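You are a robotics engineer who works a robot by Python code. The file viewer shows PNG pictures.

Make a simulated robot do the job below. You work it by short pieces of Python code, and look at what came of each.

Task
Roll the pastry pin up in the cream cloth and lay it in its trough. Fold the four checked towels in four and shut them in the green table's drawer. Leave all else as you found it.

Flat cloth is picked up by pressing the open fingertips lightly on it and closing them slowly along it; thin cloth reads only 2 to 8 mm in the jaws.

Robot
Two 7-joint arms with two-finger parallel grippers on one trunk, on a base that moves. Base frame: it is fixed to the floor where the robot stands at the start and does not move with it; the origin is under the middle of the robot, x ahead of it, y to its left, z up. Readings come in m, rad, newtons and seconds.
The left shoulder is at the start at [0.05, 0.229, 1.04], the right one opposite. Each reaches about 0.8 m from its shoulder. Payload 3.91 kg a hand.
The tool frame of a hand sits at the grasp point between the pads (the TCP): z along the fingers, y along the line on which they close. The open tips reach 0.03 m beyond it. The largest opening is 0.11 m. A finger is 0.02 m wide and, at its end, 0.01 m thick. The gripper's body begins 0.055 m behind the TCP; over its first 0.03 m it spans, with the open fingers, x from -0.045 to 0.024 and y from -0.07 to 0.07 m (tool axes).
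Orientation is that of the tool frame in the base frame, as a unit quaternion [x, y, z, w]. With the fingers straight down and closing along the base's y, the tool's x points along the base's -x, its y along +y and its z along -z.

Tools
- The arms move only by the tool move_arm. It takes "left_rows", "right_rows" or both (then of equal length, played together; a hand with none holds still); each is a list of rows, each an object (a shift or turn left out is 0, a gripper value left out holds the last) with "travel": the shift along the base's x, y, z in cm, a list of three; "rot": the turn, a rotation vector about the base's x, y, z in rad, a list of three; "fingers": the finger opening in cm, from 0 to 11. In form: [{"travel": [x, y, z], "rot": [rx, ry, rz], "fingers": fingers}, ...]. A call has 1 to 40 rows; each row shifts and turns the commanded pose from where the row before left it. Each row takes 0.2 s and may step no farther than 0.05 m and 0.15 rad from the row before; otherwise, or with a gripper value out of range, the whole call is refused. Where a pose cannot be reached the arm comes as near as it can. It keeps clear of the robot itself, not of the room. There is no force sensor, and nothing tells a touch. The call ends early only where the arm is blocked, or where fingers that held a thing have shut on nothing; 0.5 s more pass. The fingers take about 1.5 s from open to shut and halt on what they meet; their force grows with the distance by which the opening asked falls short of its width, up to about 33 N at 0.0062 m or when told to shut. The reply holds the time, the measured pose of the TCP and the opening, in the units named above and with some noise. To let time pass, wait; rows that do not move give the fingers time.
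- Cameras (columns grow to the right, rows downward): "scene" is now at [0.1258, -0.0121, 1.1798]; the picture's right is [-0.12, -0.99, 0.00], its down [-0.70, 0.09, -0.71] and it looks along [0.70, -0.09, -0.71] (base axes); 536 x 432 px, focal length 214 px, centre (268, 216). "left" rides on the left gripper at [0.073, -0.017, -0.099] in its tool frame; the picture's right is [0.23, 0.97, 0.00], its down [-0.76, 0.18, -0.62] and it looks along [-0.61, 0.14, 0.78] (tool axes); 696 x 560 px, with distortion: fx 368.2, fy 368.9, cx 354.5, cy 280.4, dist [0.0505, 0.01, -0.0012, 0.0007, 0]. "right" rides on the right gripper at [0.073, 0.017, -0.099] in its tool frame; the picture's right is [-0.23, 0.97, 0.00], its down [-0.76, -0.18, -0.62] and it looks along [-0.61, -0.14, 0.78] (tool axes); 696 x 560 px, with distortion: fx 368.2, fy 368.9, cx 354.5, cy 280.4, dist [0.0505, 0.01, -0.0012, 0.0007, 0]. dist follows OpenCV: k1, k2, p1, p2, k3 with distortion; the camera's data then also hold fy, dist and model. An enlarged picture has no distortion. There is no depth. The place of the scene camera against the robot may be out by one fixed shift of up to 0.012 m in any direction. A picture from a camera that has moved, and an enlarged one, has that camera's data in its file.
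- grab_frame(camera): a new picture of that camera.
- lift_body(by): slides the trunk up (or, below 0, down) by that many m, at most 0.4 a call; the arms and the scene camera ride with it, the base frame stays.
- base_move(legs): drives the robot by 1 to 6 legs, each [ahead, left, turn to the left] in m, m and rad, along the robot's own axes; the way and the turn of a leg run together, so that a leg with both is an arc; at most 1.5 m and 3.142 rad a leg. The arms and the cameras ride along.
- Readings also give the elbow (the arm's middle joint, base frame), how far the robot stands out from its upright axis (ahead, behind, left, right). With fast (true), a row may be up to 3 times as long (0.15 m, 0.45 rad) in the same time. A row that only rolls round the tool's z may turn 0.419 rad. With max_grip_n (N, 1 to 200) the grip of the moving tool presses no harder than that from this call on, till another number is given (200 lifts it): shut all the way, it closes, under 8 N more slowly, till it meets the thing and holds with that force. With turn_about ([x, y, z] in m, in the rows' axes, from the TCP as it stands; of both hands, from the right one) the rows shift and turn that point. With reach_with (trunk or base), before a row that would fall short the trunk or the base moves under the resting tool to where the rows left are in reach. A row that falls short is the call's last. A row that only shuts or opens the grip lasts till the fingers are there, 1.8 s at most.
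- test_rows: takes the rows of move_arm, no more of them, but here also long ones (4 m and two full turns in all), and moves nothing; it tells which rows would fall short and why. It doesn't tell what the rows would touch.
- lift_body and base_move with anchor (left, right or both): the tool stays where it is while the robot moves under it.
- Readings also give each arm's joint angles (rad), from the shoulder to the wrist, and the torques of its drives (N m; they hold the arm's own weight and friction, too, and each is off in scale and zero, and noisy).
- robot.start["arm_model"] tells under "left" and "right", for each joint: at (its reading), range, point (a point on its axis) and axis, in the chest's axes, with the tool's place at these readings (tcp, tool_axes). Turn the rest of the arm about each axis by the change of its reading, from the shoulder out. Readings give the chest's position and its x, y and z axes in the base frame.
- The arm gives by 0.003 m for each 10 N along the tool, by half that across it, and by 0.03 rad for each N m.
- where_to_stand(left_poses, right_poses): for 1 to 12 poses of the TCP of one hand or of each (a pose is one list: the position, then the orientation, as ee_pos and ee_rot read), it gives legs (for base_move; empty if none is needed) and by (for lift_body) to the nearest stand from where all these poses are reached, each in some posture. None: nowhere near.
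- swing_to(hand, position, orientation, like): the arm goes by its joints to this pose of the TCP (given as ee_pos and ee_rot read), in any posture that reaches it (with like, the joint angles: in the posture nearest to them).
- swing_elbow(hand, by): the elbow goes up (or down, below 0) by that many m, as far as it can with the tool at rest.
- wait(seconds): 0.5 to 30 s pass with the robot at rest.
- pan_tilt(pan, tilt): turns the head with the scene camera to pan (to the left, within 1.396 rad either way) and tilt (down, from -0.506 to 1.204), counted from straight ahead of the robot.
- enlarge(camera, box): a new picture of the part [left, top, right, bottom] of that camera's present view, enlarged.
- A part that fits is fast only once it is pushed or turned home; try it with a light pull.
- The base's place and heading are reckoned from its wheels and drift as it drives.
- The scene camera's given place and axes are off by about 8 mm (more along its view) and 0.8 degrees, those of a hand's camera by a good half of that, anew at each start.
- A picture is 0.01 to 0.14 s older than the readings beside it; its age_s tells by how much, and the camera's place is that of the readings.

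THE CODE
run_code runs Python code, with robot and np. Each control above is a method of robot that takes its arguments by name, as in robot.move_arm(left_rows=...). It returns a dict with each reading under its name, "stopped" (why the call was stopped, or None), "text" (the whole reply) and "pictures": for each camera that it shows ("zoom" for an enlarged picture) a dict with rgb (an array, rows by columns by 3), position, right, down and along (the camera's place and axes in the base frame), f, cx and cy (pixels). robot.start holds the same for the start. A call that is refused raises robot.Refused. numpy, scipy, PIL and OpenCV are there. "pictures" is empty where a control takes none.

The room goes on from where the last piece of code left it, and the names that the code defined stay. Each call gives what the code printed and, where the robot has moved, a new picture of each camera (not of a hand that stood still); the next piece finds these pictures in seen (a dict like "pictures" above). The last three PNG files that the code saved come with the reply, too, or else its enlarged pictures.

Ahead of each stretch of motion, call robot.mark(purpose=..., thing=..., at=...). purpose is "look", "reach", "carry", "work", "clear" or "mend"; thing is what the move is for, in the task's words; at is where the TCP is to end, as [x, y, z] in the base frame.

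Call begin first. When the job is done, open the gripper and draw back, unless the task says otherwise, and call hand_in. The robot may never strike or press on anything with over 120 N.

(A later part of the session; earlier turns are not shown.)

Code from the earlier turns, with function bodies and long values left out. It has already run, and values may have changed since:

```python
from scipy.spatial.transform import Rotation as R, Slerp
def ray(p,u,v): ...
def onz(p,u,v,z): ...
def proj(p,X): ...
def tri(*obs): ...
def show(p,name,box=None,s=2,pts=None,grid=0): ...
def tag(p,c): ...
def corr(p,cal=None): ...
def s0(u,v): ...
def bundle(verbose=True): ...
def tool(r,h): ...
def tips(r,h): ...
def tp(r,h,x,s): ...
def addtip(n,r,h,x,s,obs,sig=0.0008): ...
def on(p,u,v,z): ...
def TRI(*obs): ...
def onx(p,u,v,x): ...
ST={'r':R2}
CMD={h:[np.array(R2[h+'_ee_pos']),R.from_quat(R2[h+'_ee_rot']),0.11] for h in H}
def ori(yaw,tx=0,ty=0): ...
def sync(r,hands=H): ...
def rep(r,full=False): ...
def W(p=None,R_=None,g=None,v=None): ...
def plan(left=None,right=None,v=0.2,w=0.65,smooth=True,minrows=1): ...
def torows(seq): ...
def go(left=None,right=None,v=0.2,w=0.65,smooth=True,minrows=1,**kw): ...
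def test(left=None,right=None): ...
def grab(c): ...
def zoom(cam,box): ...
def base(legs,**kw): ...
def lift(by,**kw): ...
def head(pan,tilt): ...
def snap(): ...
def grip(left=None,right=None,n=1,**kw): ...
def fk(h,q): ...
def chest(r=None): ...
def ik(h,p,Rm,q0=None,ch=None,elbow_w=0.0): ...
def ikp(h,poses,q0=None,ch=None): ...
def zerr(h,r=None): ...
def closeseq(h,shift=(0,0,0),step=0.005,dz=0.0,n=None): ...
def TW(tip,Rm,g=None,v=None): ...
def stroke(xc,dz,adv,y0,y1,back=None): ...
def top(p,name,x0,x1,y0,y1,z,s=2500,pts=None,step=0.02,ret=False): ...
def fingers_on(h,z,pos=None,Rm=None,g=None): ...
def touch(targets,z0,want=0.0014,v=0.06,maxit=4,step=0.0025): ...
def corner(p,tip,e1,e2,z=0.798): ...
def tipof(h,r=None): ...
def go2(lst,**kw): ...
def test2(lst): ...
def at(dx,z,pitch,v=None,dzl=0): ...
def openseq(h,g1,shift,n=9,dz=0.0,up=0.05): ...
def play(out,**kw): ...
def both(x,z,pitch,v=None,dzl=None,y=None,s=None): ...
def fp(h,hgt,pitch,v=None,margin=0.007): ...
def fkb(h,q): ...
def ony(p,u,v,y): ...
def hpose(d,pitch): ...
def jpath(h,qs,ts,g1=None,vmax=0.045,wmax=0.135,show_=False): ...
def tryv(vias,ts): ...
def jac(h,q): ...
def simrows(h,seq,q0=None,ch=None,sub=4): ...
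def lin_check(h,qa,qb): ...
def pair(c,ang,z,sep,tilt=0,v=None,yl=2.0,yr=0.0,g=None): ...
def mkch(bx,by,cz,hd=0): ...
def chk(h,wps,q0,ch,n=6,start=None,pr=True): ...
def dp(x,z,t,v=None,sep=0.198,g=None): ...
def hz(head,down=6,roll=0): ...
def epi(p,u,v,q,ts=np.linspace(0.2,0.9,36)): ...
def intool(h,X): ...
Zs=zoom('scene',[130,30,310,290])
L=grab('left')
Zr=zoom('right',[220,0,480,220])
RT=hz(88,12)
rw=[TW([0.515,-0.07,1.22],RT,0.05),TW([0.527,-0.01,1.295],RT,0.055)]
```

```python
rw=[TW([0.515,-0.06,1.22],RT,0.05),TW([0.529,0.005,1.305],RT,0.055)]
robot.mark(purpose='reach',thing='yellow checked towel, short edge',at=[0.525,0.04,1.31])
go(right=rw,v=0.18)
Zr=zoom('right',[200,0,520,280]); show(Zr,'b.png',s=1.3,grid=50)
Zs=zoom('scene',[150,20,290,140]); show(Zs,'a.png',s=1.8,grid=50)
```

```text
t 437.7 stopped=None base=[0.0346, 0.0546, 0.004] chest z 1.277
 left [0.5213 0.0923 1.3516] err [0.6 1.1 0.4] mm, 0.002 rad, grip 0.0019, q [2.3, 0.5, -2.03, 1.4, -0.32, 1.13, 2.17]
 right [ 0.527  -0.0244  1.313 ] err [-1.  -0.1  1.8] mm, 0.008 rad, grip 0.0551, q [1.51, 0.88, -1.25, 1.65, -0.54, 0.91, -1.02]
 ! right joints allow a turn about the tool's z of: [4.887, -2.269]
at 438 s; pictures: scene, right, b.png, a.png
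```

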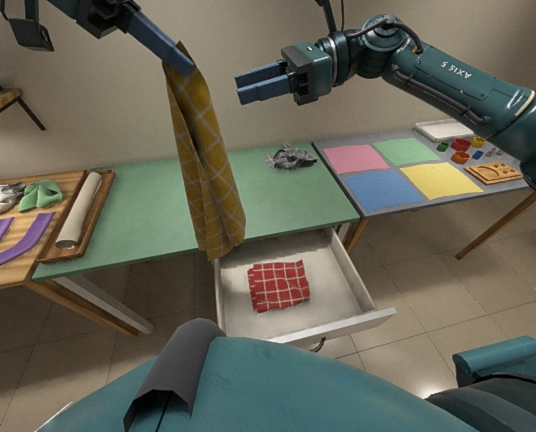

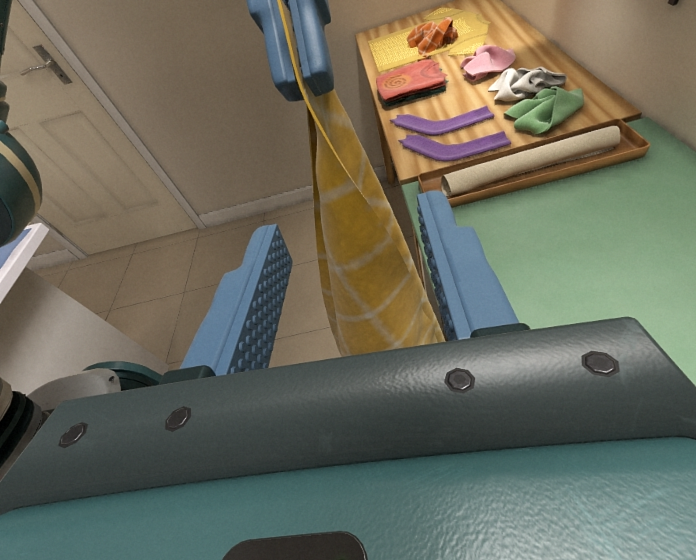

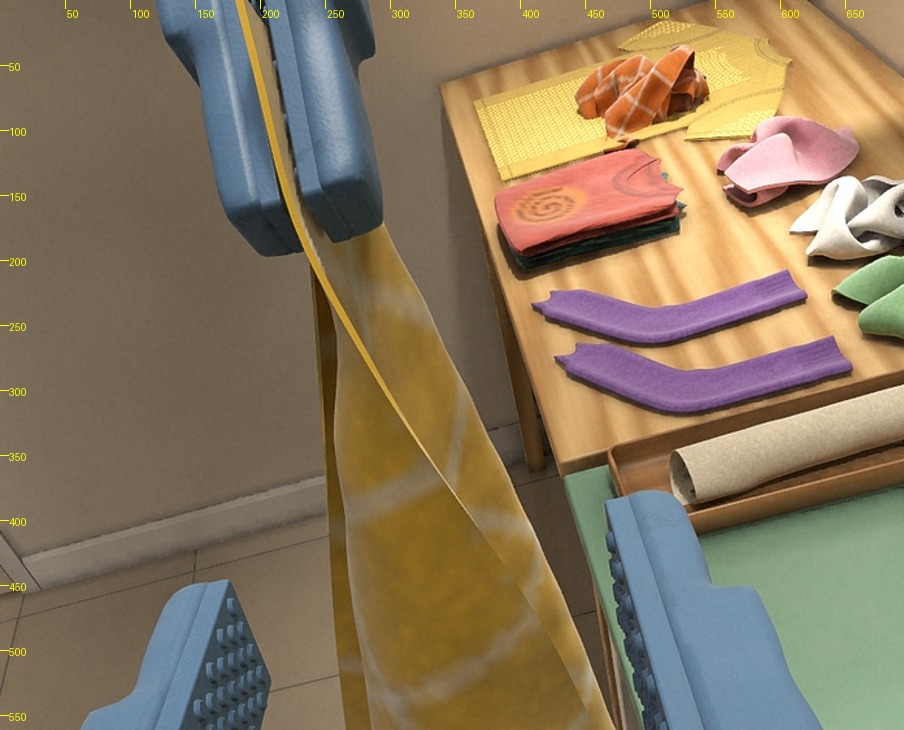

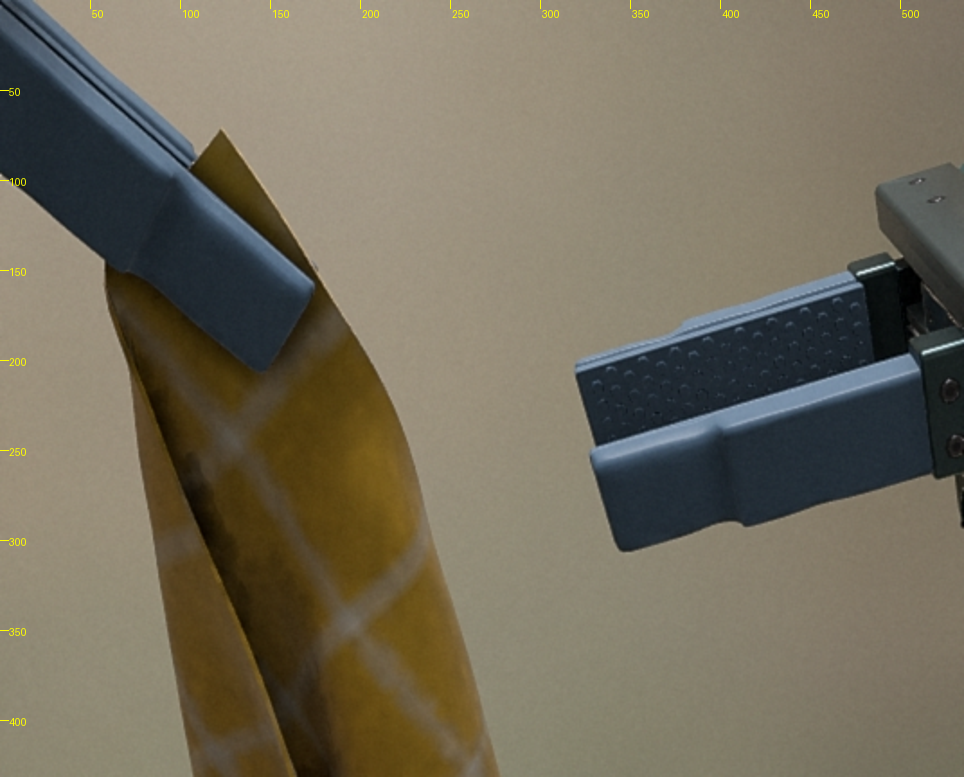

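```python
Zor0=zoom('right',[390,0,480,80])
for uv,y in (((228,160),0.063),((262,240),0.05),((300,305),0.045),((345,370),0.048),((400,450),0.052)):
    X=ony(corr(Zr),*uv,y); print(uv,X.round(3),intool('right',X).round(3))
print(TRI((Zs,188,184),(Zr,256,232)))
```

```text
(228, 160) [0.522 0.063 1.345] [ 0.051 -0.009  0.048]
(262, 240) [0.526 0.05  1.333] [ 0.036 -0.005  0.038]
(300, 305) [0.53  0.045 1.319] [ 0.022 -0.001  0.036]
(345, 370) [0.536 0.048 1.297] [0.002 0.005 0.044]
(400, 450) [0.544 0.052 1.265] [-0.03   0.014  0.055]
(array([0.5211, 0.06  , 1.3286]), [0.0007, 0.0007])
at 438 s; pictures: 446_zoom.png
```

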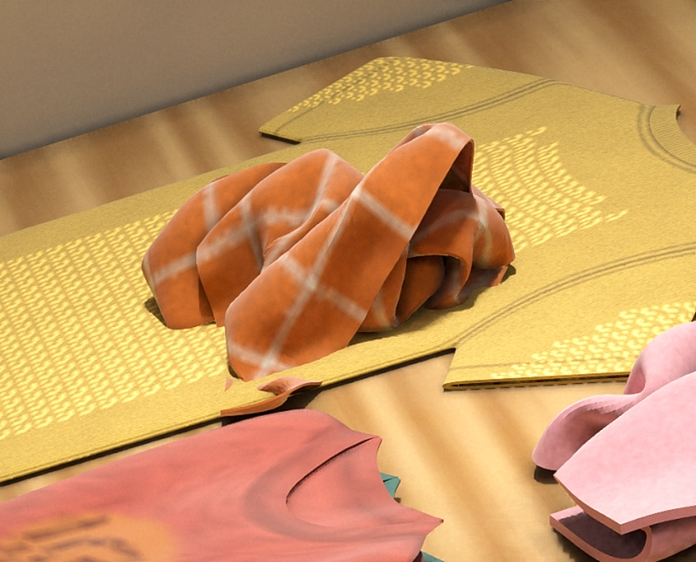

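```python
go(right=[TW([0.527,0.074,1.30],RT,0.05),TW([0.524,0.074,1.297],RT,0.013)],v=0.08)
Zr=zoom('right',[200,0,520,280]); show(Zr,'c.png',s=1.3,grid=50)
go(right=[TW([0.524,0.058,1.17],RT,0.013)],v=0.08)
Zr=zoom('right',[200,0,520,280]); show(Zr,'b.png',s=1.3,grid=50)
Zs=zoom('scene',[140,40,310,280]); show(Zs,'a.png',s=2,grid=50)
```

```text
t 440.3 stopped=None base=[0.0346, 0.0546, 0.006] chest z 1.277
 left [0.5214 0.0922 1.3513] err [0.7 1.  0.1] mm, 0.002 rad, grip 0.0019, q [2.3, 0.5, -2.03, 1.4, -0.32, 1.13, 2.17]
 right [0.5226 0.0445 1.305 ] err [-0.4 -0.2  1.8] mm, 0.004 rad, grip 0.0119, q [1.53, 0.74, -1.3, 1.68, -0.63, 0.75, -0.94]
 ! right joints allow a turn about the tool's z of: [4.887, -2.443]
t 444.6 stopped=None base=[0.0346, 0.0546, 0.006] chest z 1.278
 left [0.5212 0.0923 1.3512] err [ 0.5  1.1 -0. ] mm, 0.007 rad, grip 0.0019, q [2.3, 0.5, -2.04, 1.4, -0.32, 1.12, 2.17]
 right [0.5222 0.0281 1.1775] err [-0.8 -0.6  1.3] mm, 0.005 rad, grip 0.0113, q [1.23, 0.78, -1.3, 1.69, -0.63, 0.72, -1.23]
 ! right joints allow a turn about the tool's z of: [5.236, -2.094]
at 447 s; pictures: scene, right, c.png, b.png, a.png
```

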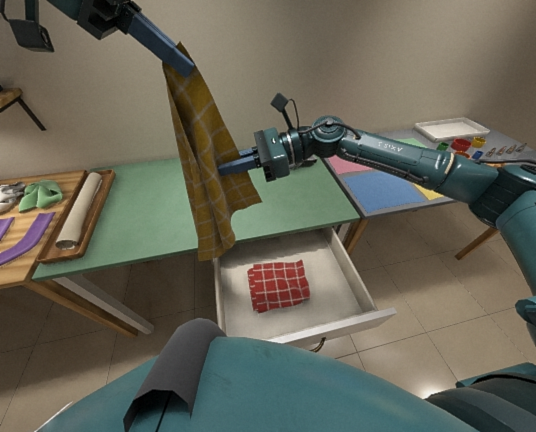

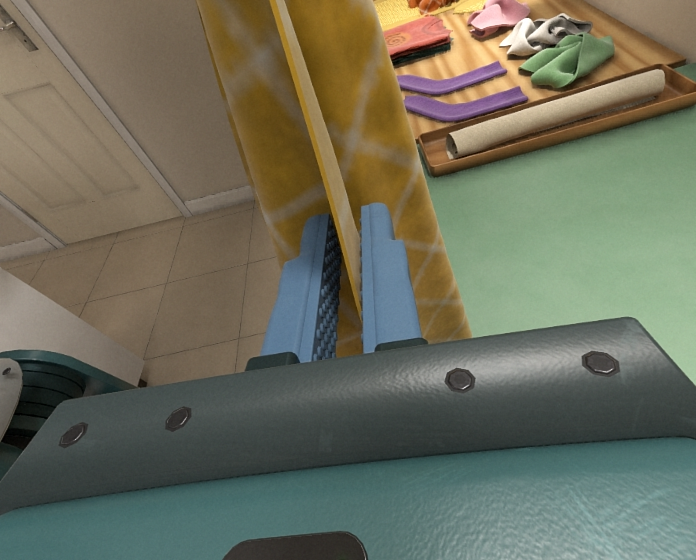

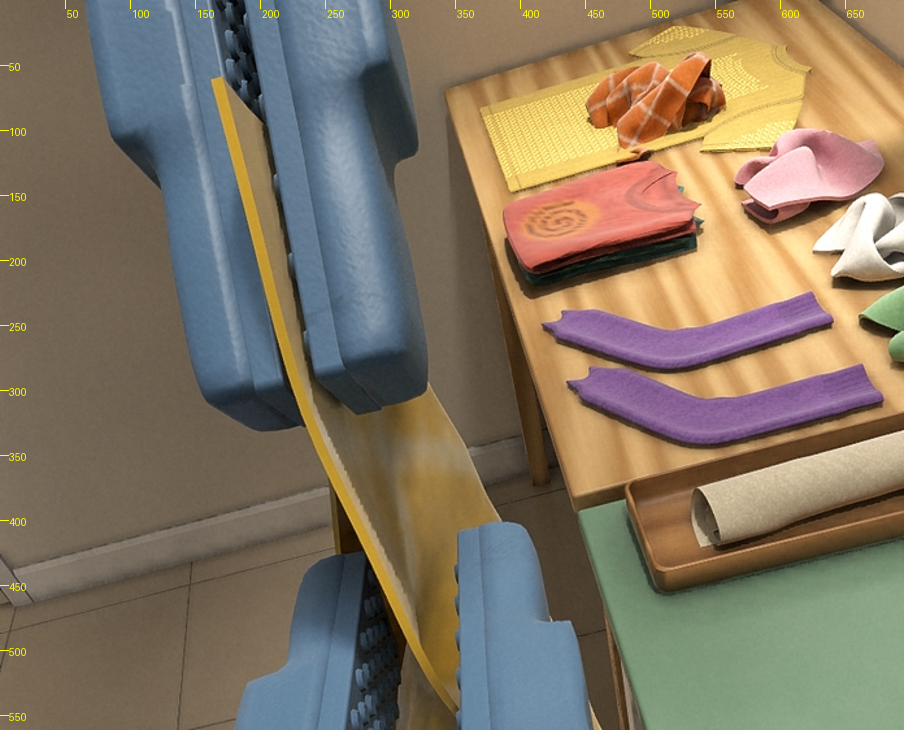

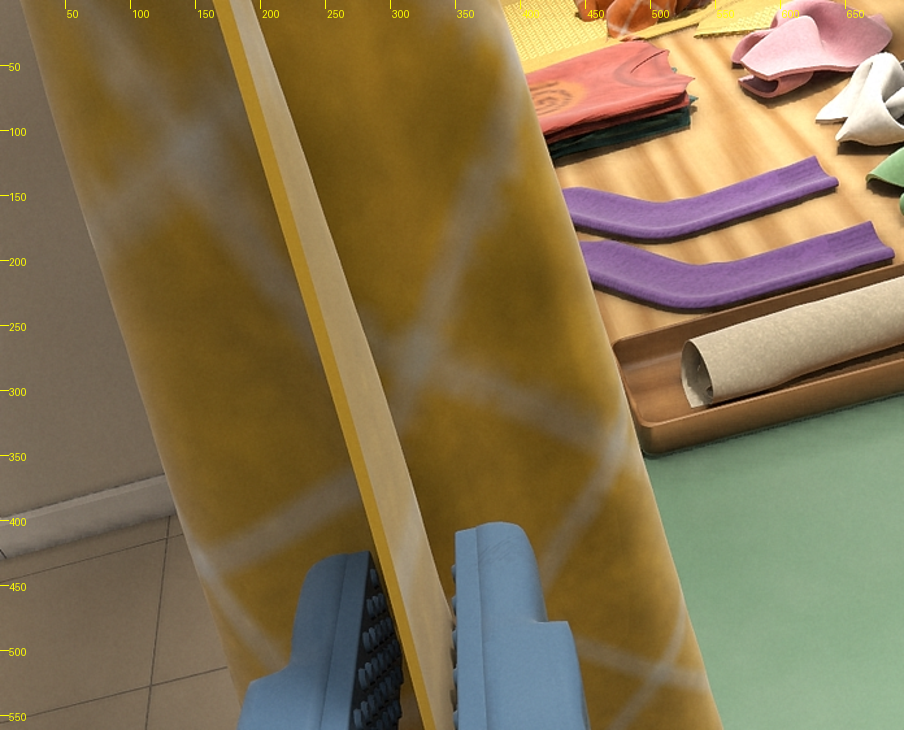

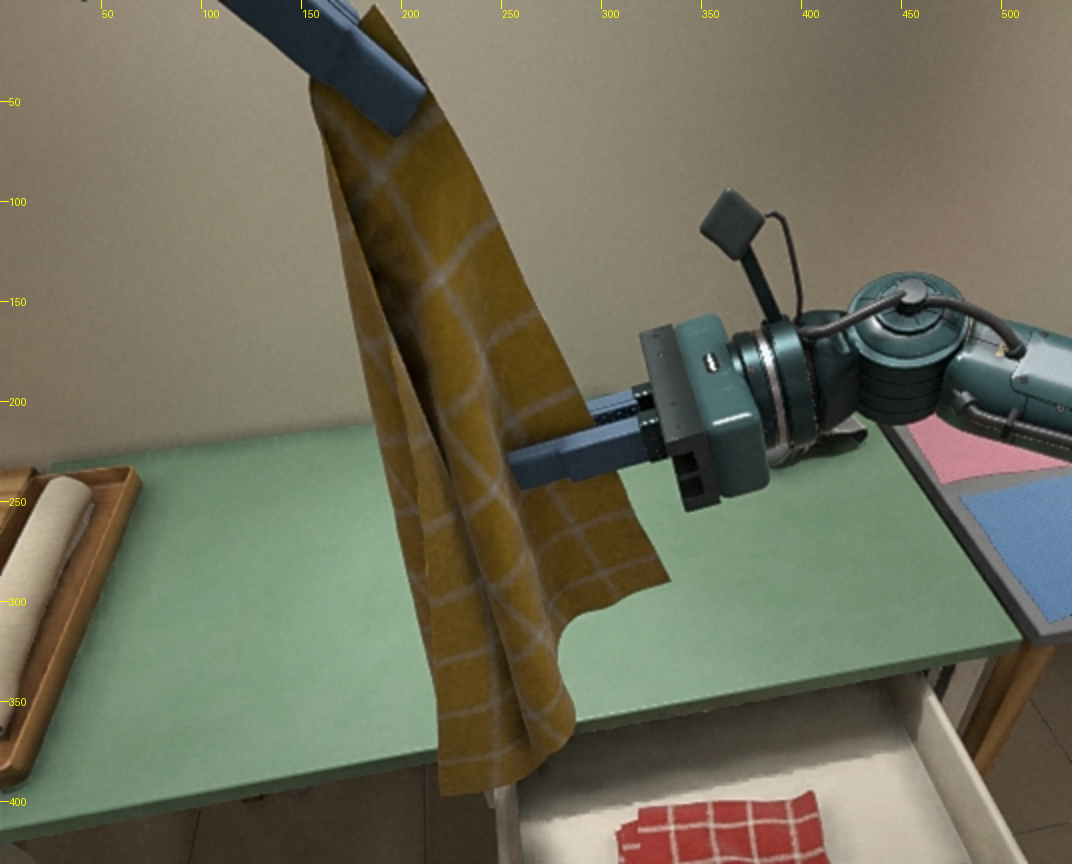

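```python
D0=onx(corr(Zs),186,3,0.523); print(D0)
for x in (0.52,0.53,0.54,0.55,0.56): 
    X=onx(corr(Zs),335,290,x); print(X.round(3),np.linalg.norm(X-D0).round(3))
for uv in ((220,58),(247,108),(268,155),(288,193)): X=onx(corr(Zs),*uv,0.525); print(X.round(3),np.linalg.norm(X-D0).round(3))
print(onx(corr(Zs),258,236,0.512),tipof('right'))
go(right=[TW([0.526,0.018,1.09],RT,0.013)],v=0.08)
Zr=zoom('right',[200,80,520,360]); show(Zr,'b.png',s=1.3,grid=50)
Zs=zoom('scene',[210,150,300,240]); show(Zs,'a.png',s=1.8,grid=50)
```

```text
[0.523      0.06786226 1.37351342]
[ 0.52  -0.037  1.061] 0.33
[ 0.53  -0.039  1.051] 0.34
[ 0.54  -0.04   1.041] 0.35
[ 0.55  -0.042  1.031] 0.36
[ 0.56  -0.043  1.021] 0.371
[0.525 0.052 1.337] 0.04
[0.525 0.037 1.298] 0.081
[0.525 0.025 1.254] 0.127
[0.525 0.01  1.211] 0.173
[0.512      0.04990973 1.16920062] [0.52310276 0.05743051 1.1712625 ]
t 450.1 stopped=None base=[0.0346, 0.0546, 0.006] chest z 1.278
 left [0.5211 0.0923 1.3513] err [0.4 1.1 0.1] mm, 0.007 rad, grip 0.0019, q [2.3, 0.5, -2.04, 1.4, -0.32, 1.12, 2.17]
 right [ 0.5238 -0.0121  1.0981] err [-1.2 -0.8  1.9] mm, 0.005 rad, grip 0.0113, q [1.02, 0.82, -1.24, 1.59, -0.59, 0.81, -1.46]
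 ! right joints allow a turn about the tool's z of: [5.411, -1.745]
at 450 s; pictures: scene, right, b.png, a.png
```

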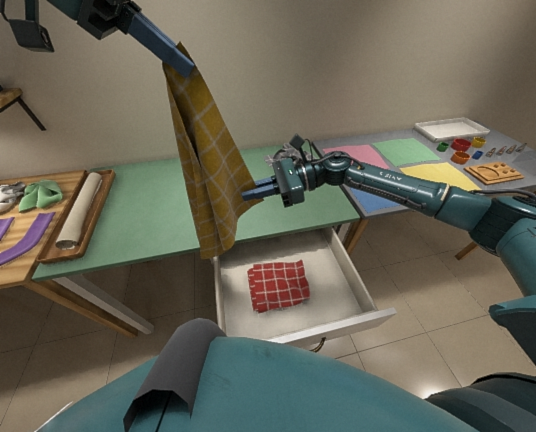

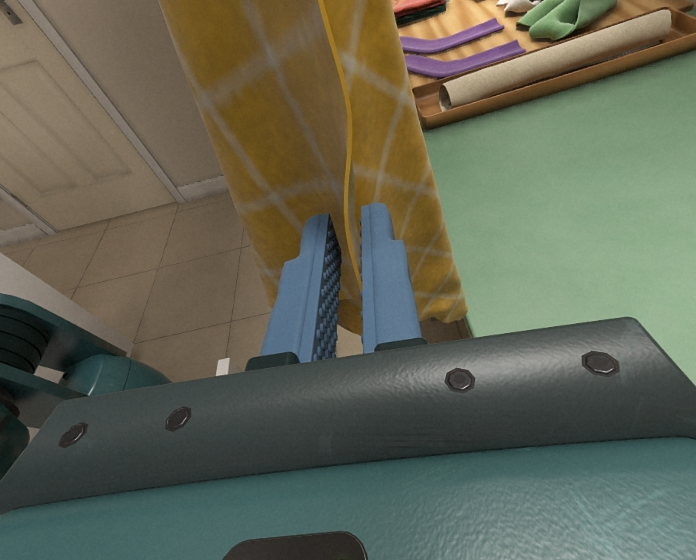

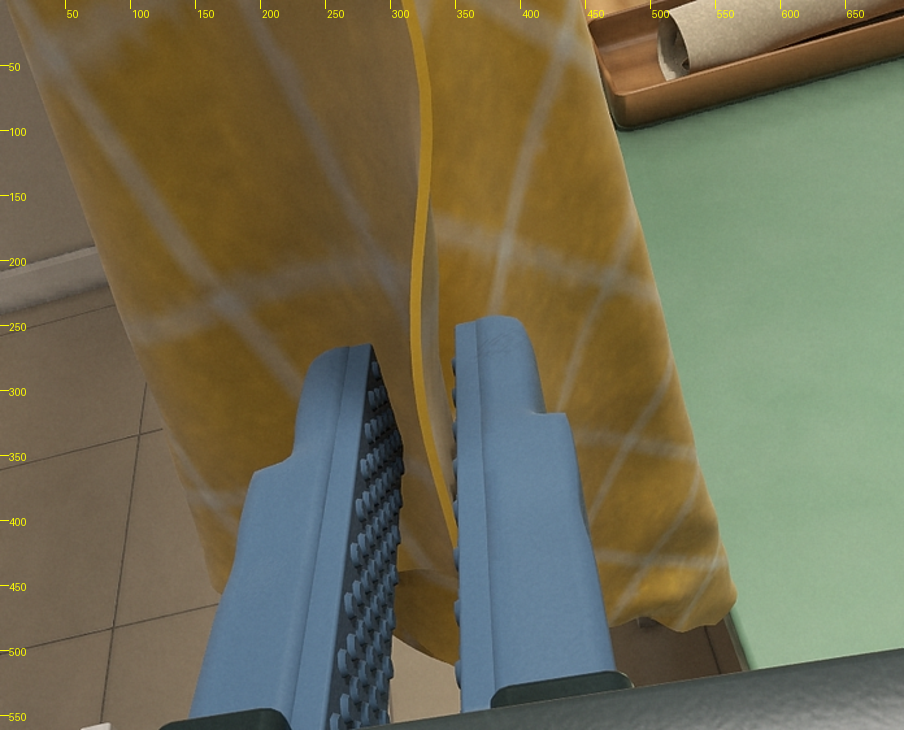

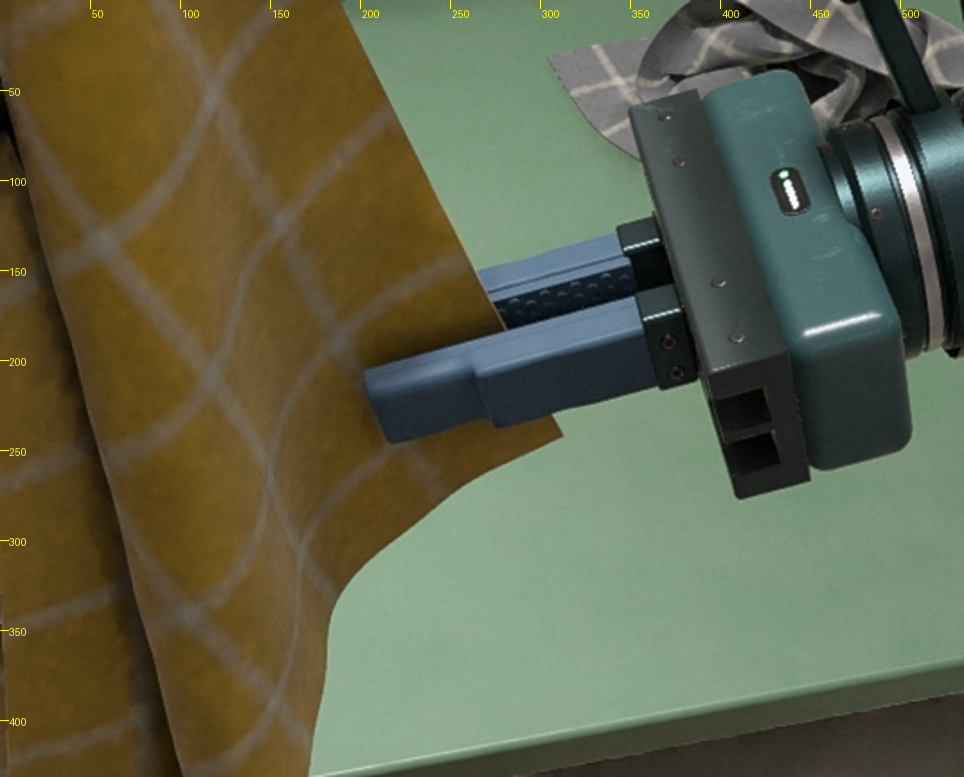

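```python
def ont(p,u,v,h,yy):
    """pixel onto the plane tool-y = yy of hand h; returned in tool axes from the finger tips"""
    P=corr(p); d=P['along']+P['right']*(u-P['cx'])/P['f']+P['down']*(v-P['cy'])/P['f']
    r=ST['r']; Rm=R.from_quat(r[h+'_ee_rot']); o=Rm.inv().apply(P['position']-np.array(r[h+'_ee_pos']))-[0,0,0.03]; d=Rm.inv().apply(d)
    return o+d*(yy-o[1])/d[1]
print(CMD['right'][1].apply([0,1,0]))
a=ont(Zs,216,246,'right',-0.016); print('finger low corner',a.round(4), ont(Zs,205,213,'right',-0.016).round(4))
off=a-[-0.01,-0.016,0]
for n,uv,yy in (('corner',(313,241),0.009),('edge',(282,181),0.005),('edge2',(252,125),0.004),('hem',(246,275),0.006)):
    print(n,(ont(Zs,*uv,'right',yy)-off).round(4))
```

```text
[ 9.99390827e-01 -3.48994967e-02 -1.11022302e-16]
finger low corner [-0.0192 -0.016   0.0029] [ 0.003  -0.016   0.0015]
corner [-0.0484  0.009  -0.0439]
edge [ 0.0005  0.005  -0.0387]
edge2 [ 0.0386  0.004  -0.0338]
hem [-0.0569  0.006  -0.0045]
at 450 s; pictures: none, as the robot has not moved
```

```python
Rm=CMD['right'][1]; p0=CMD['right'][0].copy()
go(right=[W(p0+Rm.apply([-0.031,0.002,-0.015]))],v=0.06)
grip(right=0)
Zs=zoom('scene',[215,160,305,250]); show(Zs,'a.png',s=1.8,grid=50)
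print(tipof('left'),tipof('right'),np.linalg.norm(tipof('left')-tipof('right')))
```

```text
t 451.7 stopped=None base=[0.0346, 0.0546, 0.006] chest z 1.277
 left [0.5212 0.0923 1.3513] err [0.5 1.1 0.1] mm, 0.007 rad, grip 0.0019, q [2.3, 0.5, -2.04, 1.4, -0.32, 1.12, 2.17]
 right [ 0.5255 -0.0332  1.0709] err [-0.7 -0.7  1.9] mm, 0.005 rad, grip 0.0113, q [0.98, 0.83, -1.24, 1.53, -0.54, 0.87, -1.57]
 ! right joints allow a turn about the tool's z of: [5.411, -1.745]
t 452.2 stopped=None base=[0.0346, 0.0546, 0.006] chest z 1.277
 left [0.5212 0.0922 1.3512] err [ 0.5  1.  -0. ] mm, 0.007 rad, grip 0.0019, q [2.3, 0.5, -2.04, 1.4, -0.32, 1.12, 2.17]
 right [ 0.5254 -0.0333  1.0709] err [-0.8 -0.8  1.9] mm, 0.005 rad, grip 0.0019, q [0.98, 0.83, -1.24, 1.53, -0.54, 0.87, -1.57]
 ! right joints allow a turn about the tool's z of: [5.411, -1.745]
[0.52057908 0.07108972 1.32989342] [ 0.52630276 -0.00396949  1.0646625 ] 0.2757065262740335
at 452 s; pictures: scene, right, a.png
```

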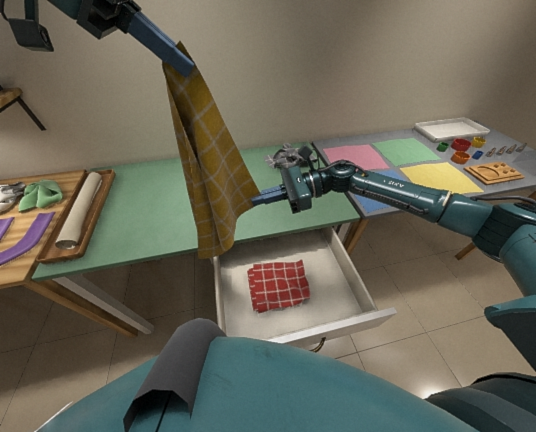

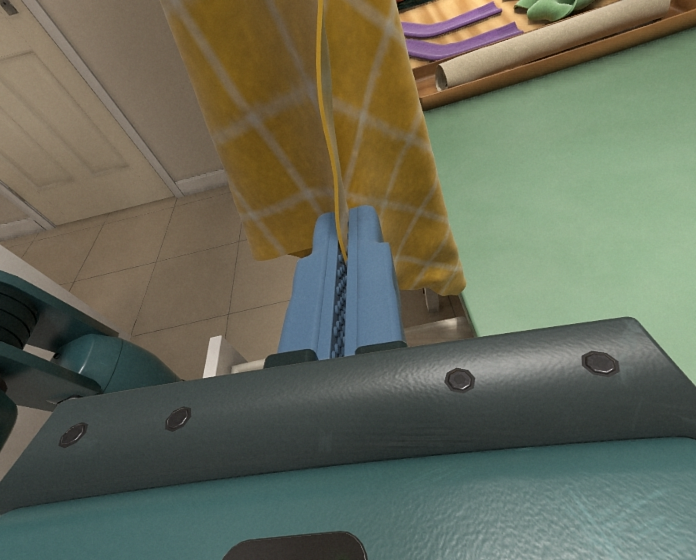

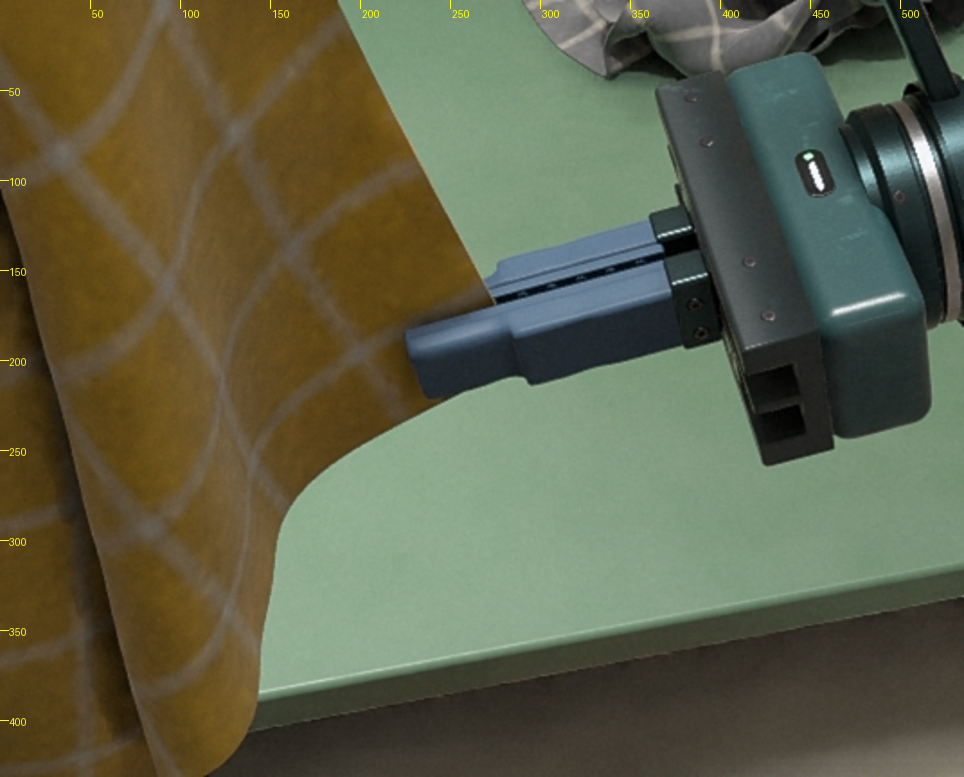

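```python
SEP=0.281; DZL=0.016
def Ry(a): return R.from_rotvec([0,-np.radians(a),0])   # tips the hanging direction toward +x
def yb(x,z,pr,hl=-90,dl=0,rl=-160,y=0.335,v=None,s=None,dzl=None,dxl=0,g=None):
    s=SEP if s is None else s; d=DZL if dzl is None else dzl
    return TW([x+dxl,y+s/2,z+d],hz(hl,dl,rl),g,v),TW([x,y-s/2,z],ori(90,pr),g,v)
def chk2(lst,ch,q0=None,start=True):
    out={}
    for i,h in enumerate(('left','right')):
        out[h]=chk(h,[l[i] for l in lst],ST['r'][h+'_joint angles'] if q0 is None else q0[h],ch,start=dict(p=CMD[h][0],R=CMD[h][1]) if (start and q0 is None) else None)
    return out
q=chk2([yb(0.49,1.22,20,y=-0.04)],chest())
print('at the table')
for cz in (1.277,1.16):
    chk2([yb(0.715,1.22+cz-1.277,20),yb(0.76,1.0,30,hl=-82),yb(0.87,0.985,35,hl=-72),yb(0.78,0.93,35,hl=-85,dl=25,rl=-130),yb(0.67,0.82,42,hl=-100,dl=58,rl=-100,dzl=0,dxl=-0.016)],mkch(0.26,0.43,cz),q)
```

```text
left [0.49  0.13  1.236] [ 1.48  0.96 -1.58  1.8   0.01  0.73  1.12] [np.float64(0.0), np.float64(0.0), array([0.276, 0.531, 1.259])]
  right [ 0.48  -0.181  1.248] [ 1.92  1.01 -1.48  2.01 -1.53  1.66 -0.57] [np.float64(0.0), np.float64(0.0), array([ 0.257, -0.422,  1.341])]
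at the table
  left [0.715 0.506 1.236] [ 1.48  0.97 -1.58  1.81  0.01  0.74  1.11] [np.float64(0.0), np.float64(0.0), array([0.5  , 0.904, 1.259])]
  left [0.756 0.505 1.016] [ 0.99  0.75 -1.54  1.38  0.07  0.82  0.62] [np.float64(0.0), np.float64(0.0), array([0.512, 0.855, 1.146])]
  left [0.861 0.504 1.001] [ 1.03  0.5  -1.49  0.92  0.11  0.88  0.65] [np.float64(0.0), np.float64(0.0), array([0.552, 0.789, 1.132])]
  left [0.778 0.503 0.959] [ 1.2   0.65 -1.76  1.29 -0.31  0.69  0.47] [np.float64(0.0), np.float64(0.0), array([0.549, 0.832, 1.18 ])]
  left [0.657 0.491 0.845] [ 1.46  0.43 -2.36  1.58 -0.91  0.34  0.53] [np.float64(0.0), np.float64(0.0), array([0.594, 0.775, 1.23 ])]
  right [0.705 0.194 1.248] [ 1.92  1.   -1.48  2.   -1.53  1.65 -0.56] [np.float64(0.0), np.float64(0.0), array([ 0.483, -0.048,  1.343])]
  right [0.745 0.194 1.026] [ 1.47  1.01 -1.75  2.05 -2.24  1.14 -0.35] [np.float64(0.0), np.float64(0.0), array([ 0.49 , -0.051,  1.256])]
  right [0.853 0.194 1.01 ] [ 1.44  0.81 -1.74  1.63 -2.23  0.96 -0.49] [np.float64(0.0), np.float64(0.0), array([ 0.537, -0.009,  1.243])]
  right [0.763 0.194 0.955] [ 1.29  0.95 -1.79  1.92 -2.53  0.99 -0.22] [np.float64(0.0), np.float64(0.0), array([ 0.499, -0.039,  1.219])]
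  right [0.65  0.194 0.842] [-0.31 -0.35  0.37  1.98 -2.81  0.92 -2.25] [np.float64(0.009), np.float64(0.115), array([0.24 , 0.301, 0.991])]
  left [0.715 0.506 1.119] [ 1.48  0.97 -1.58  1.81  0.01  0.74  1.11] [np.float64(0.0), np.float64(0.0), array([0.5  , 0.904, 1.142])]
  left [0.756 0.505 1.016] [ 1.22  0.88 -1.55  1.64  0.05  0.68  0.86] [np.float64(0.0), np.float64(0.0), array([0.51 , 0.886, 1.088])]
  left [0.861 0.504 1.001] [ 1.22  0.66 -1.51  1.25  0.08  0.69  0.85] [np.float64(0.0), np.float64(0.0), array([0.552, 0.834, 1.074])]
  left [0.778 0.503 0.959] [ 1.47  0.77 -1.8   1.53 -0.38  0.67  0.75] [np.float64(0.0), np.float64(0.0), array([0.545, 0.86 , 1.131])]
  left [0.657 0.491 0.845] [ 1.72  0.56 -2.29  1.84 -1.04  0.49  0.8 ] [np.float64(0.0), np.float64(0.0), array([0.58 , 0.811, 1.188])]
  right [0.705 0.194 1.131] [ 1.92  1.   -1.48  2.   -1.53  1.65 -0.56] [np.float64(0.0), np.float64(0.0), array([ 0.483, -0.048,  1.226])]
  right [0.745 0.194 1.026] [ 1.7   1.04 -1.62  2.09 -1.94  1.34 -0.47] [np.float64(0.0), np.float64(0.0), array([ 0.484, -0.056,  1.182])]
  right [0.853 0.194 1.01 ] [ 1.63  0.84 -1.64  1.69 -2.02  1.16 -0.61] [np.float64(0.0), np.float64(0.0), array([ 0.531, -0.017,  1.172])]
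  right [0.763 0.194 0.955] [ 1.54  1.02 -1.7   2.06 -2.23  1.17 -0.37] [np.float64(0.0), np.float64(0.0), array([ 0.488, -0.053,  1.152])]
  right [0.65  0.194 0.842] [ 0.88  1.16 -1.49  2.32 -2.81  1.17 -0.16] [np.float64(0.007), np.float64(0.08), array([ 0.42 , -0.076,  1.071])]
at 452 s; pictures: none, as the robot has not moved
```

```python
for bx,cz in ((0.2,1.13),(0.2,1.08)):
    print(bx,cz)
    chk2([yb(bx+0.455,1.10,20),yb(0.76,1.0,30,hl=-82),yb(0.865,0.985,35,hl=-68),yb(0.78,0.93,35,hl=-85,dl=25,rl=-130),yb(0.665,0.82,38,hl=-100,dl=58,rl=-100,dzl=0,dxl=-0.016)],mkch(bx,0.43,cz),q)
test2([yb(0.49,1.22,20,y=-0.04)])
```

```text
0.2 1.13
  left [0.655 0.506 1.116] [ 1.54  0.98 -1.58  1.82  0.01  0.73  1.18] [np.float64(0.0), np.float64(0.0), array([0.44 , 0.905, 1.124])]
  left [0.756 0.505 1.016] [ 1.33  0.75 -1.56  1.39  0.03  0.8   0.97] [np.float64(0.0), np.float64(0.0), array([0.483, 0.856, 1.073])]
  left [0.854 0.503 1.001] [ 1.31  0.55 -1.51  1.05  0.07  0.7   0.93] [np.float64(0.0), np.float64(0.0), array([0.515, 0.804, 1.059])]
  left [0.778 0.503 0.959] [ 1.51  0.63 -1.77  1.23 -0.35  0.84  0.76] [np.float64(0.0), np.float64(0.0), array([0.512, 0.825, 1.109])]
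  left [0.652 0.491 0.845] [ 1.69  0.55 -2.14  1.65 -0.94  0.69  0.68] [np.float64(0.0), np.float64(0.0), array([0.522, 0.808, 1.152])]
  right [0.645 0.194 1.128] [ 1.97  0.97 -1.46  1.96 -1.49  1.7  -0.58] [np.float64(0.0), np.float64(0.0), array([ 0.426, -0.043,  1.206])]
  right [0.745 0.194 1.026] [ 1.74  0.91 -1.59  1.83 -1.87  1.34 -0.62] [np.float64(0.0), np.float64(0.0), array([ 0.453, -0.031,  1.164])]
  right [0.848 0.194 1.01 ] [ 1.66  0.71 -1.61  1.41 -1.92  1.15 -0.78] [np.float64(0.0), np.float64(0.0), array([0.498, 0.015, 1.153])]
  right [0.763 0.194 0.955] [ 1.59  0.91 -1.66  1.83 -2.1   1.15 -0.52] [np.float64(0.0), np.float64(0.0), array([ 0.456, -0.031,  1.132])]
  right [0.647 0.194 0.844] [ 1.31  1.08 -1.8   2.2  -2.64  1.11 -0.12] [np.float64(0.0), np.float64(0.0), array([ 0.406, -0.064,  1.085])]
0.2 1.08
  left [0.655 0.506 1.116] [ 1.66  0.98 -1.57  1.81  0.    0.74  1.31] [np.float64(0.0), np.float64(0.0), array([0.44 , 0.904, 1.097])]
  left [0.756 0.505 1.016] [ 1.43  0.78 -1.56  1.44  0.02  0.77  1.08] [np.float64(0.0), np.float64(0.0), array([0.483, 0.862, 1.048])]
  left [0.854 0.503 1.001] [ 1.4   0.59 -1.53  1.12  0.04  0.66  1.04] [np.float64(0.0), np.float64(0.0), array([0.516, 0.814, 1.036])]
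  left [0.778 0.503 0.959] [ 1.61  0.65 -1.77  1.27 -0.36  0.87  0.87] [np.float64(0.0), np.float64(0.0), array([0.509, 0.83 , 1.085])]
  left [0.652 0.491 0.845] [ 1.78  0.59 -2.09  1.71 -0.93  0.78  0.74] [np.float64(0.0), np.float64(0.0), array([0.513, 0.818, 1.125])]
  right [0.645 0.194 1.128] [ 2.05  0.91 -1.42  1.85 -1.42  1.8  -0.62] [np.float64(0.0), np.float64(0.0), array([ 0.43 , -0.032,  1.178])]
  right [0.745 0.194 1.026] [ 1.82  0.89 -1.55  1.78 -1.78  1.42 -0.66] [np.float64(0.0), np.float64(0.0), array([ 0.455, -0.027,  1.133])]
  right [0.848 0.194 1.01 ] [ 1.74  0.69 -1.57  1.38 -1.86  1.24 -0.83] [np.float64(0.0), np.float64(0.0), array([0.498, 0.019, 1.123])]
  right [0.763 0.194 0.955] [ 1.68  0.91 -1.62  1.82 -2.    1.23 -0.57] [np.float64(0.0), np.float64(0.0), array([ 0.455, -0.031,  1.102])]
  right [0.647 0.194 0.844] [ 1.44  1.12 -1.76  2.27 -2.48  1.18 -0.19] [np.float64(0.0), np.float64(0.0), array([ 0.401, -0.07 ,  1.056])]
every row is in reach
at 452 s; pictures: scene
```

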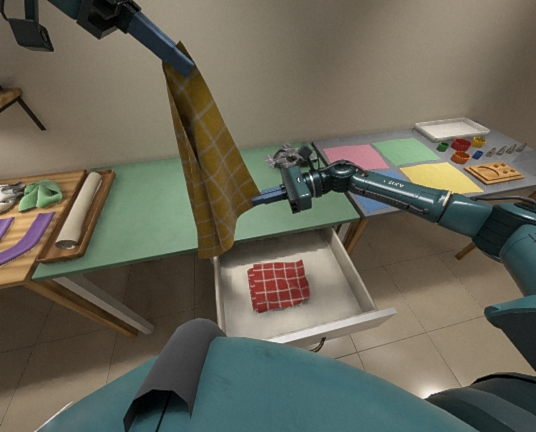

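```python
robot.mark(purpose='work',thing='yellow checked towel, spread it out',at=[0.49,-0.04,1.24])
mid=(TW([0.505,0.10,1.29],hz(-91,22,-170)),TW([0.508,-0.115,1.135],ori(89,10,42)))
print(np.linalg.norm(np.array([0.505,0.10,1.29])-[0.508,-0.115,1.135]))
go2([mid,yb(0.49,1.22,20,y=-0.04)],v=0.15,w=0.55)
Zs=zoom('scene',[130,40,390,300]); show(Zs,'a.png',s=1.8,grid=50)
```

```text
0.2650641431804763
t 455.6 stopped=None base=[0.0346, 0.0546, 0.004] chest z 1.277
 left [0.4901 0.1309 1.237 ] err [0.1 0.4 1. ] mm, 0.009 rad, grip 0.0019, q [1.51, 0.96, -1.61, 1.81, 0.03, 0.73, 1.1]
 right [ 0.4789 -0.1818  1.2497] err [-0.8 -1.3  1.5] mm, 0.005 rad, grip 0.0019, q [1.93, 1.01, -1.49, 2.0, -1.52, 1.66, -0.57]
 ! left joints allow a turn about the tool's z of: [4.887, -2.443] | right joints allow a turn about the tool's z of: [3.491, -2.443]
at 457 s; pictures: scene, right, left, a.png
```

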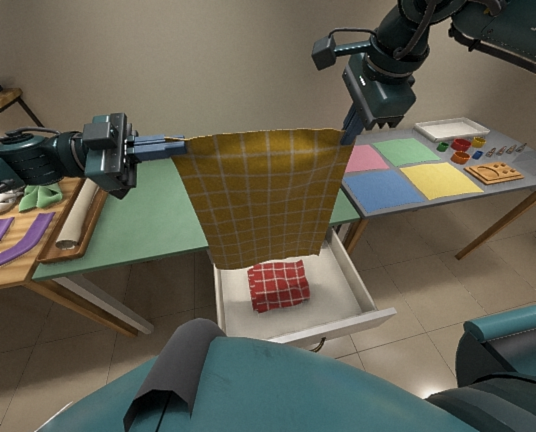

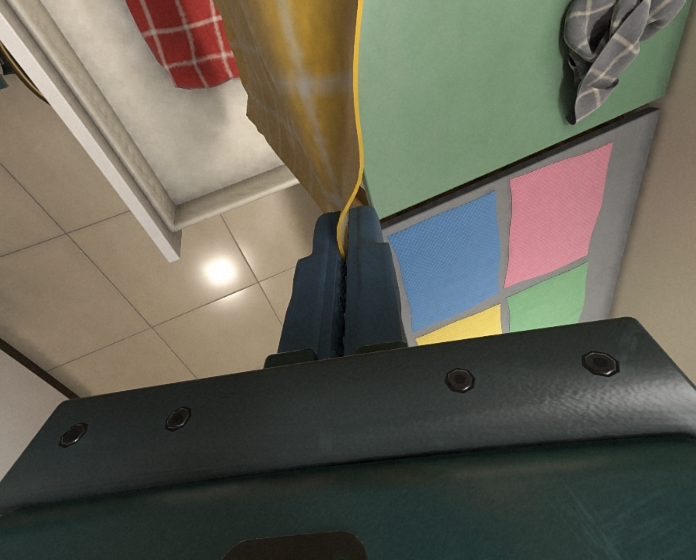

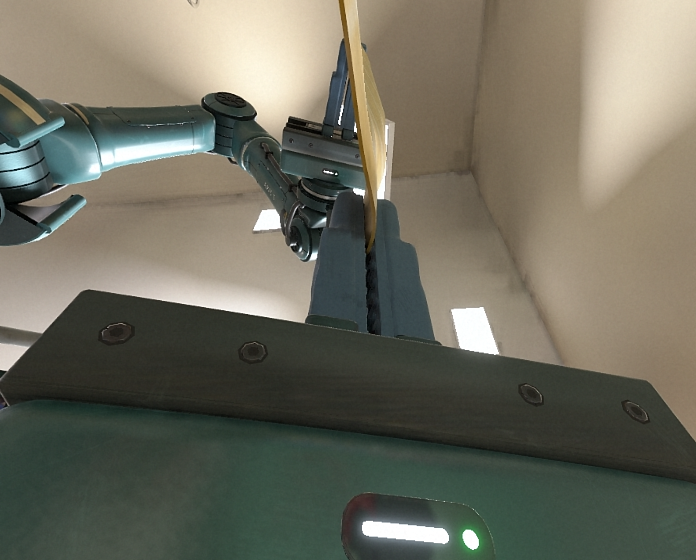

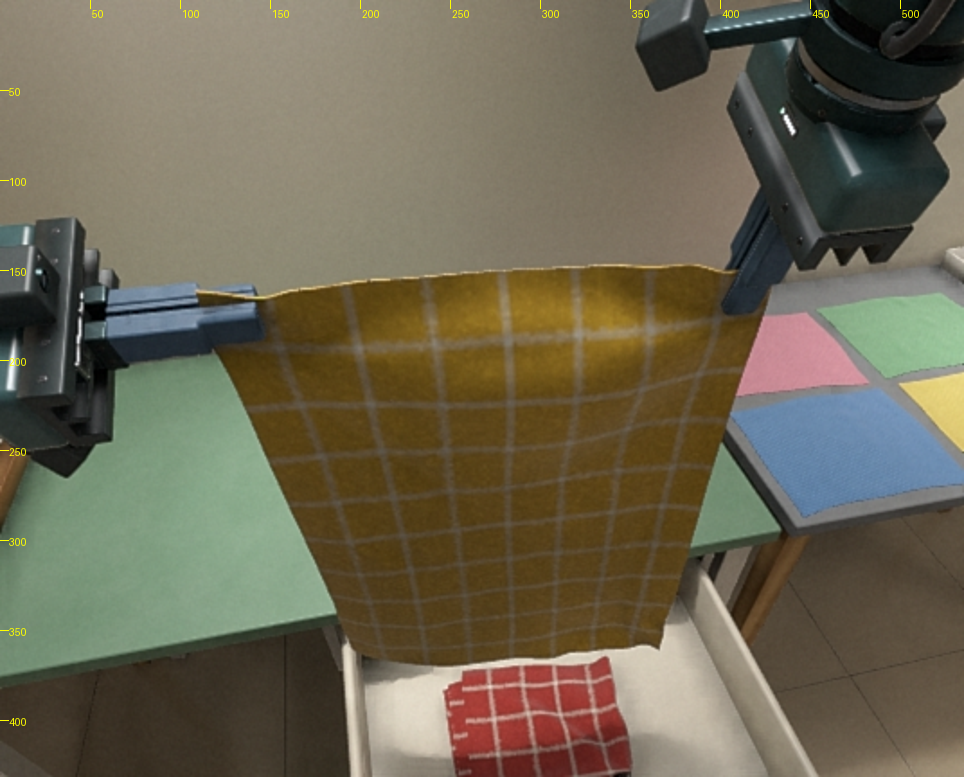

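```python
robot.mark(purpose='carry',thing='yellow checked towel to the free part of the table',at=[0.655,0.335,1.1])
base([[0,0.376,0]])
lift(-0.145)
base([[0.165,0,0]])
Zs=zoom('scene',[130,60,390,320]); show(Zs,'a.png',s=1.8,grid=50)
print(tipof('left'),tipof('right'))
```

```text
t 461.5 stopped=None base=[0.0352, 0.432, 0.005] chest z 1.277
 left [0.4907 0.5051 1.237 ] err [0. 0. 0.] mm, 0.000 rad, grip 0.0019, q [1.51, 0.96, -1.62, 1.81, 0.03, 0.73, 1.11]
 right [0.4785 0.1923 1.2497] err [0. 0. 0.] mm, 0.000 rad, grip 0.0019, q [1.93, 1.01, -1.49, 2.0, -1.52, 1.66, -0.57]
t 463.9 stopped=None base=[0.0352, 0.4323, 0.005] chest z 1.132
 left [0.491  0.5052 1.0923] err [0. 0. 0.] mm, 0.000 rad, grip 0.0019, q [1.51, 0.96, -1.62, 1.81, 0.03, 0.73, 1.11]
 right [0.4787 0.1939 1.1051] err [0. 0. 0.] mm, 0.000 rad, grip 0.0019, q [1.94, 1.01, -1.49, 2.0, -1.52, 1.66, -0.57]
t 466.0 stopped=None base=[0.2004, 0.437, 0.003] chest z 1.131
 left [0.6548 0.5076 1.0918] err [0. 0. 0.] mm, 0.000 rad, grip 0.0019, q [1.51, 0.96, -1.62, 1.81, 0.03, 0.73, 1.11]
 right [0.6438 0.1948 1.1047] err [0. 0. 0.] mm, 0.000 rad, grip 0.0019, q [1.94, 1.01, -1.49, 2.0, -1.52, 1.65, -0.57]
[0.65487957 0.4776003  1.09169191] [0.65399695 0.19486162 1.0764862 ]
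at 467 s; pictures: scene, right, left, a.png
```

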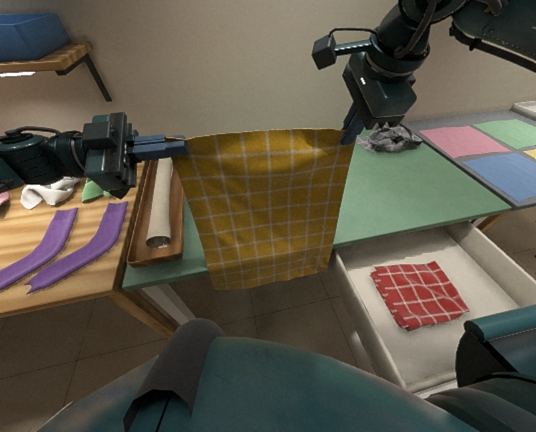

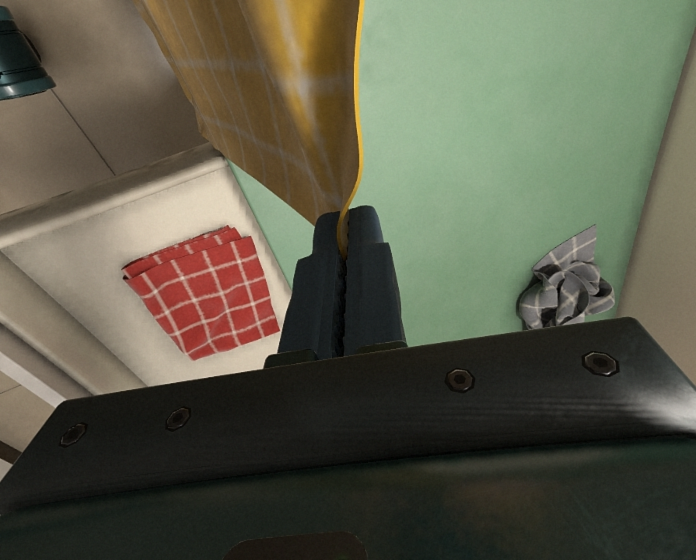

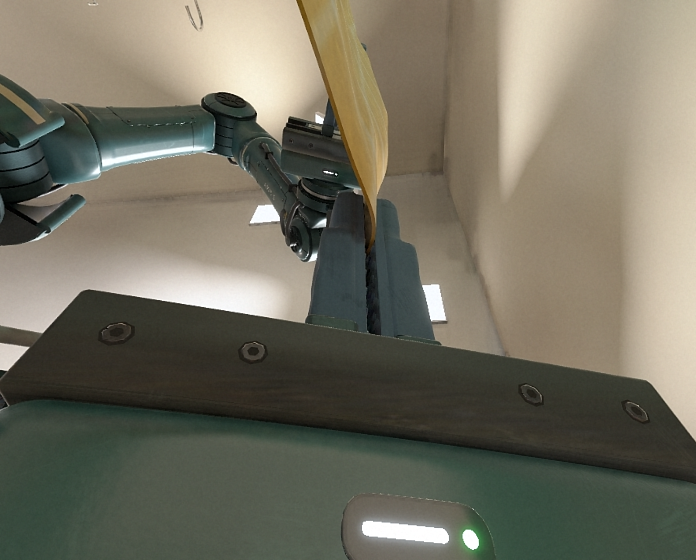

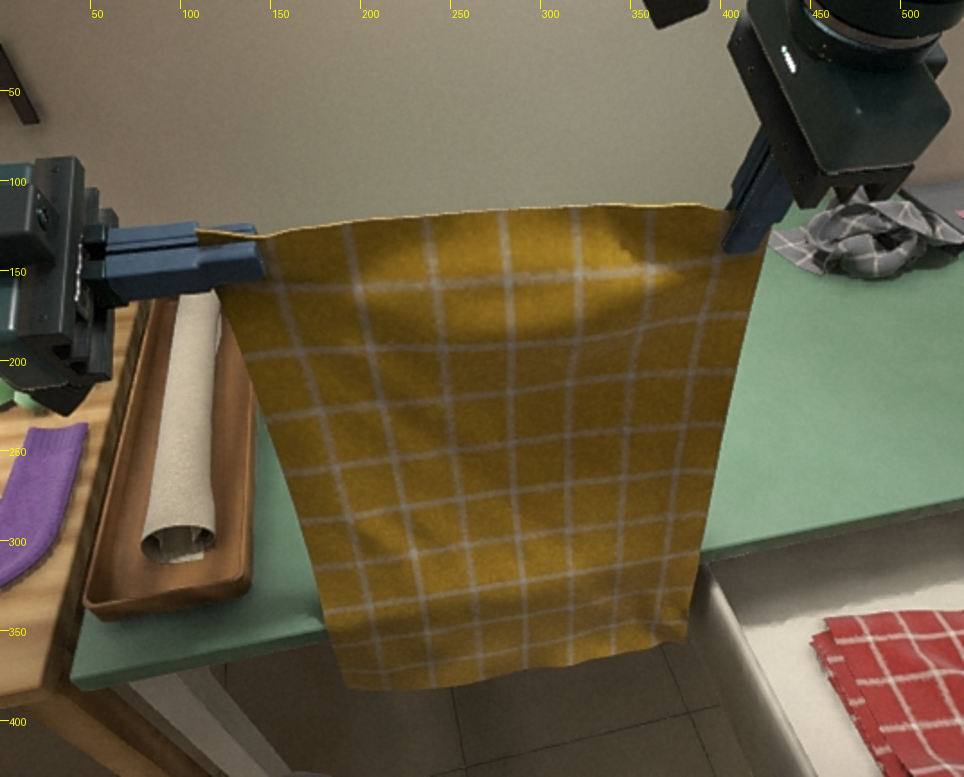

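```python
Y0=0.336
robot.mark(purpose='work',thing='yellow checked towel, lay it out for the first fold',at=[0.86,Y0,1.04])
lst=[yb(0.76,1.005,30,hl=-82,y=Y0),yb(0.83,1.0,34,hl=-73,y=Y0),yb(0.875,1.02,36,hl=-68,y=Y0)]
test2(lst)
go2(lst,v=0.12)
Zs=zoom('scene',[170,110,390,300]); show(Zs,'a.png',s=1.8,grid=50)
top(grab('scene'),'t.png',0.56,0.82,0.12,0.56,0.798,s=2200)
```

```text
every row is in reach
t 471.8 stopped=None base=[0.1963, 0.4378, 0.001] chest z 1.131
 left [0.8638 0.5037 1.0364] err [ 0.  -0.6  0.4] mm, 0.006 rad, grip 0.0019, q [1.38, 0.52, -1.53, 1.01, 0.06, 0.71, 1.0]
 right [0.8572 0.1955 1.0445] err [-0.2  0.   0.2] mm, 0.004 rad, grip 0.0019, q [1.71, 0.69, -1.58, 1.36, -1.89, 1.19, -0.84]
 ! left joints allow a turn about the tool's z of: [4.538, -2.269] | right joints allow a turn about the tool's z of: [4.363, -2.094]
at 472 s; pictures: scene, right, left, a.png, t.png
```

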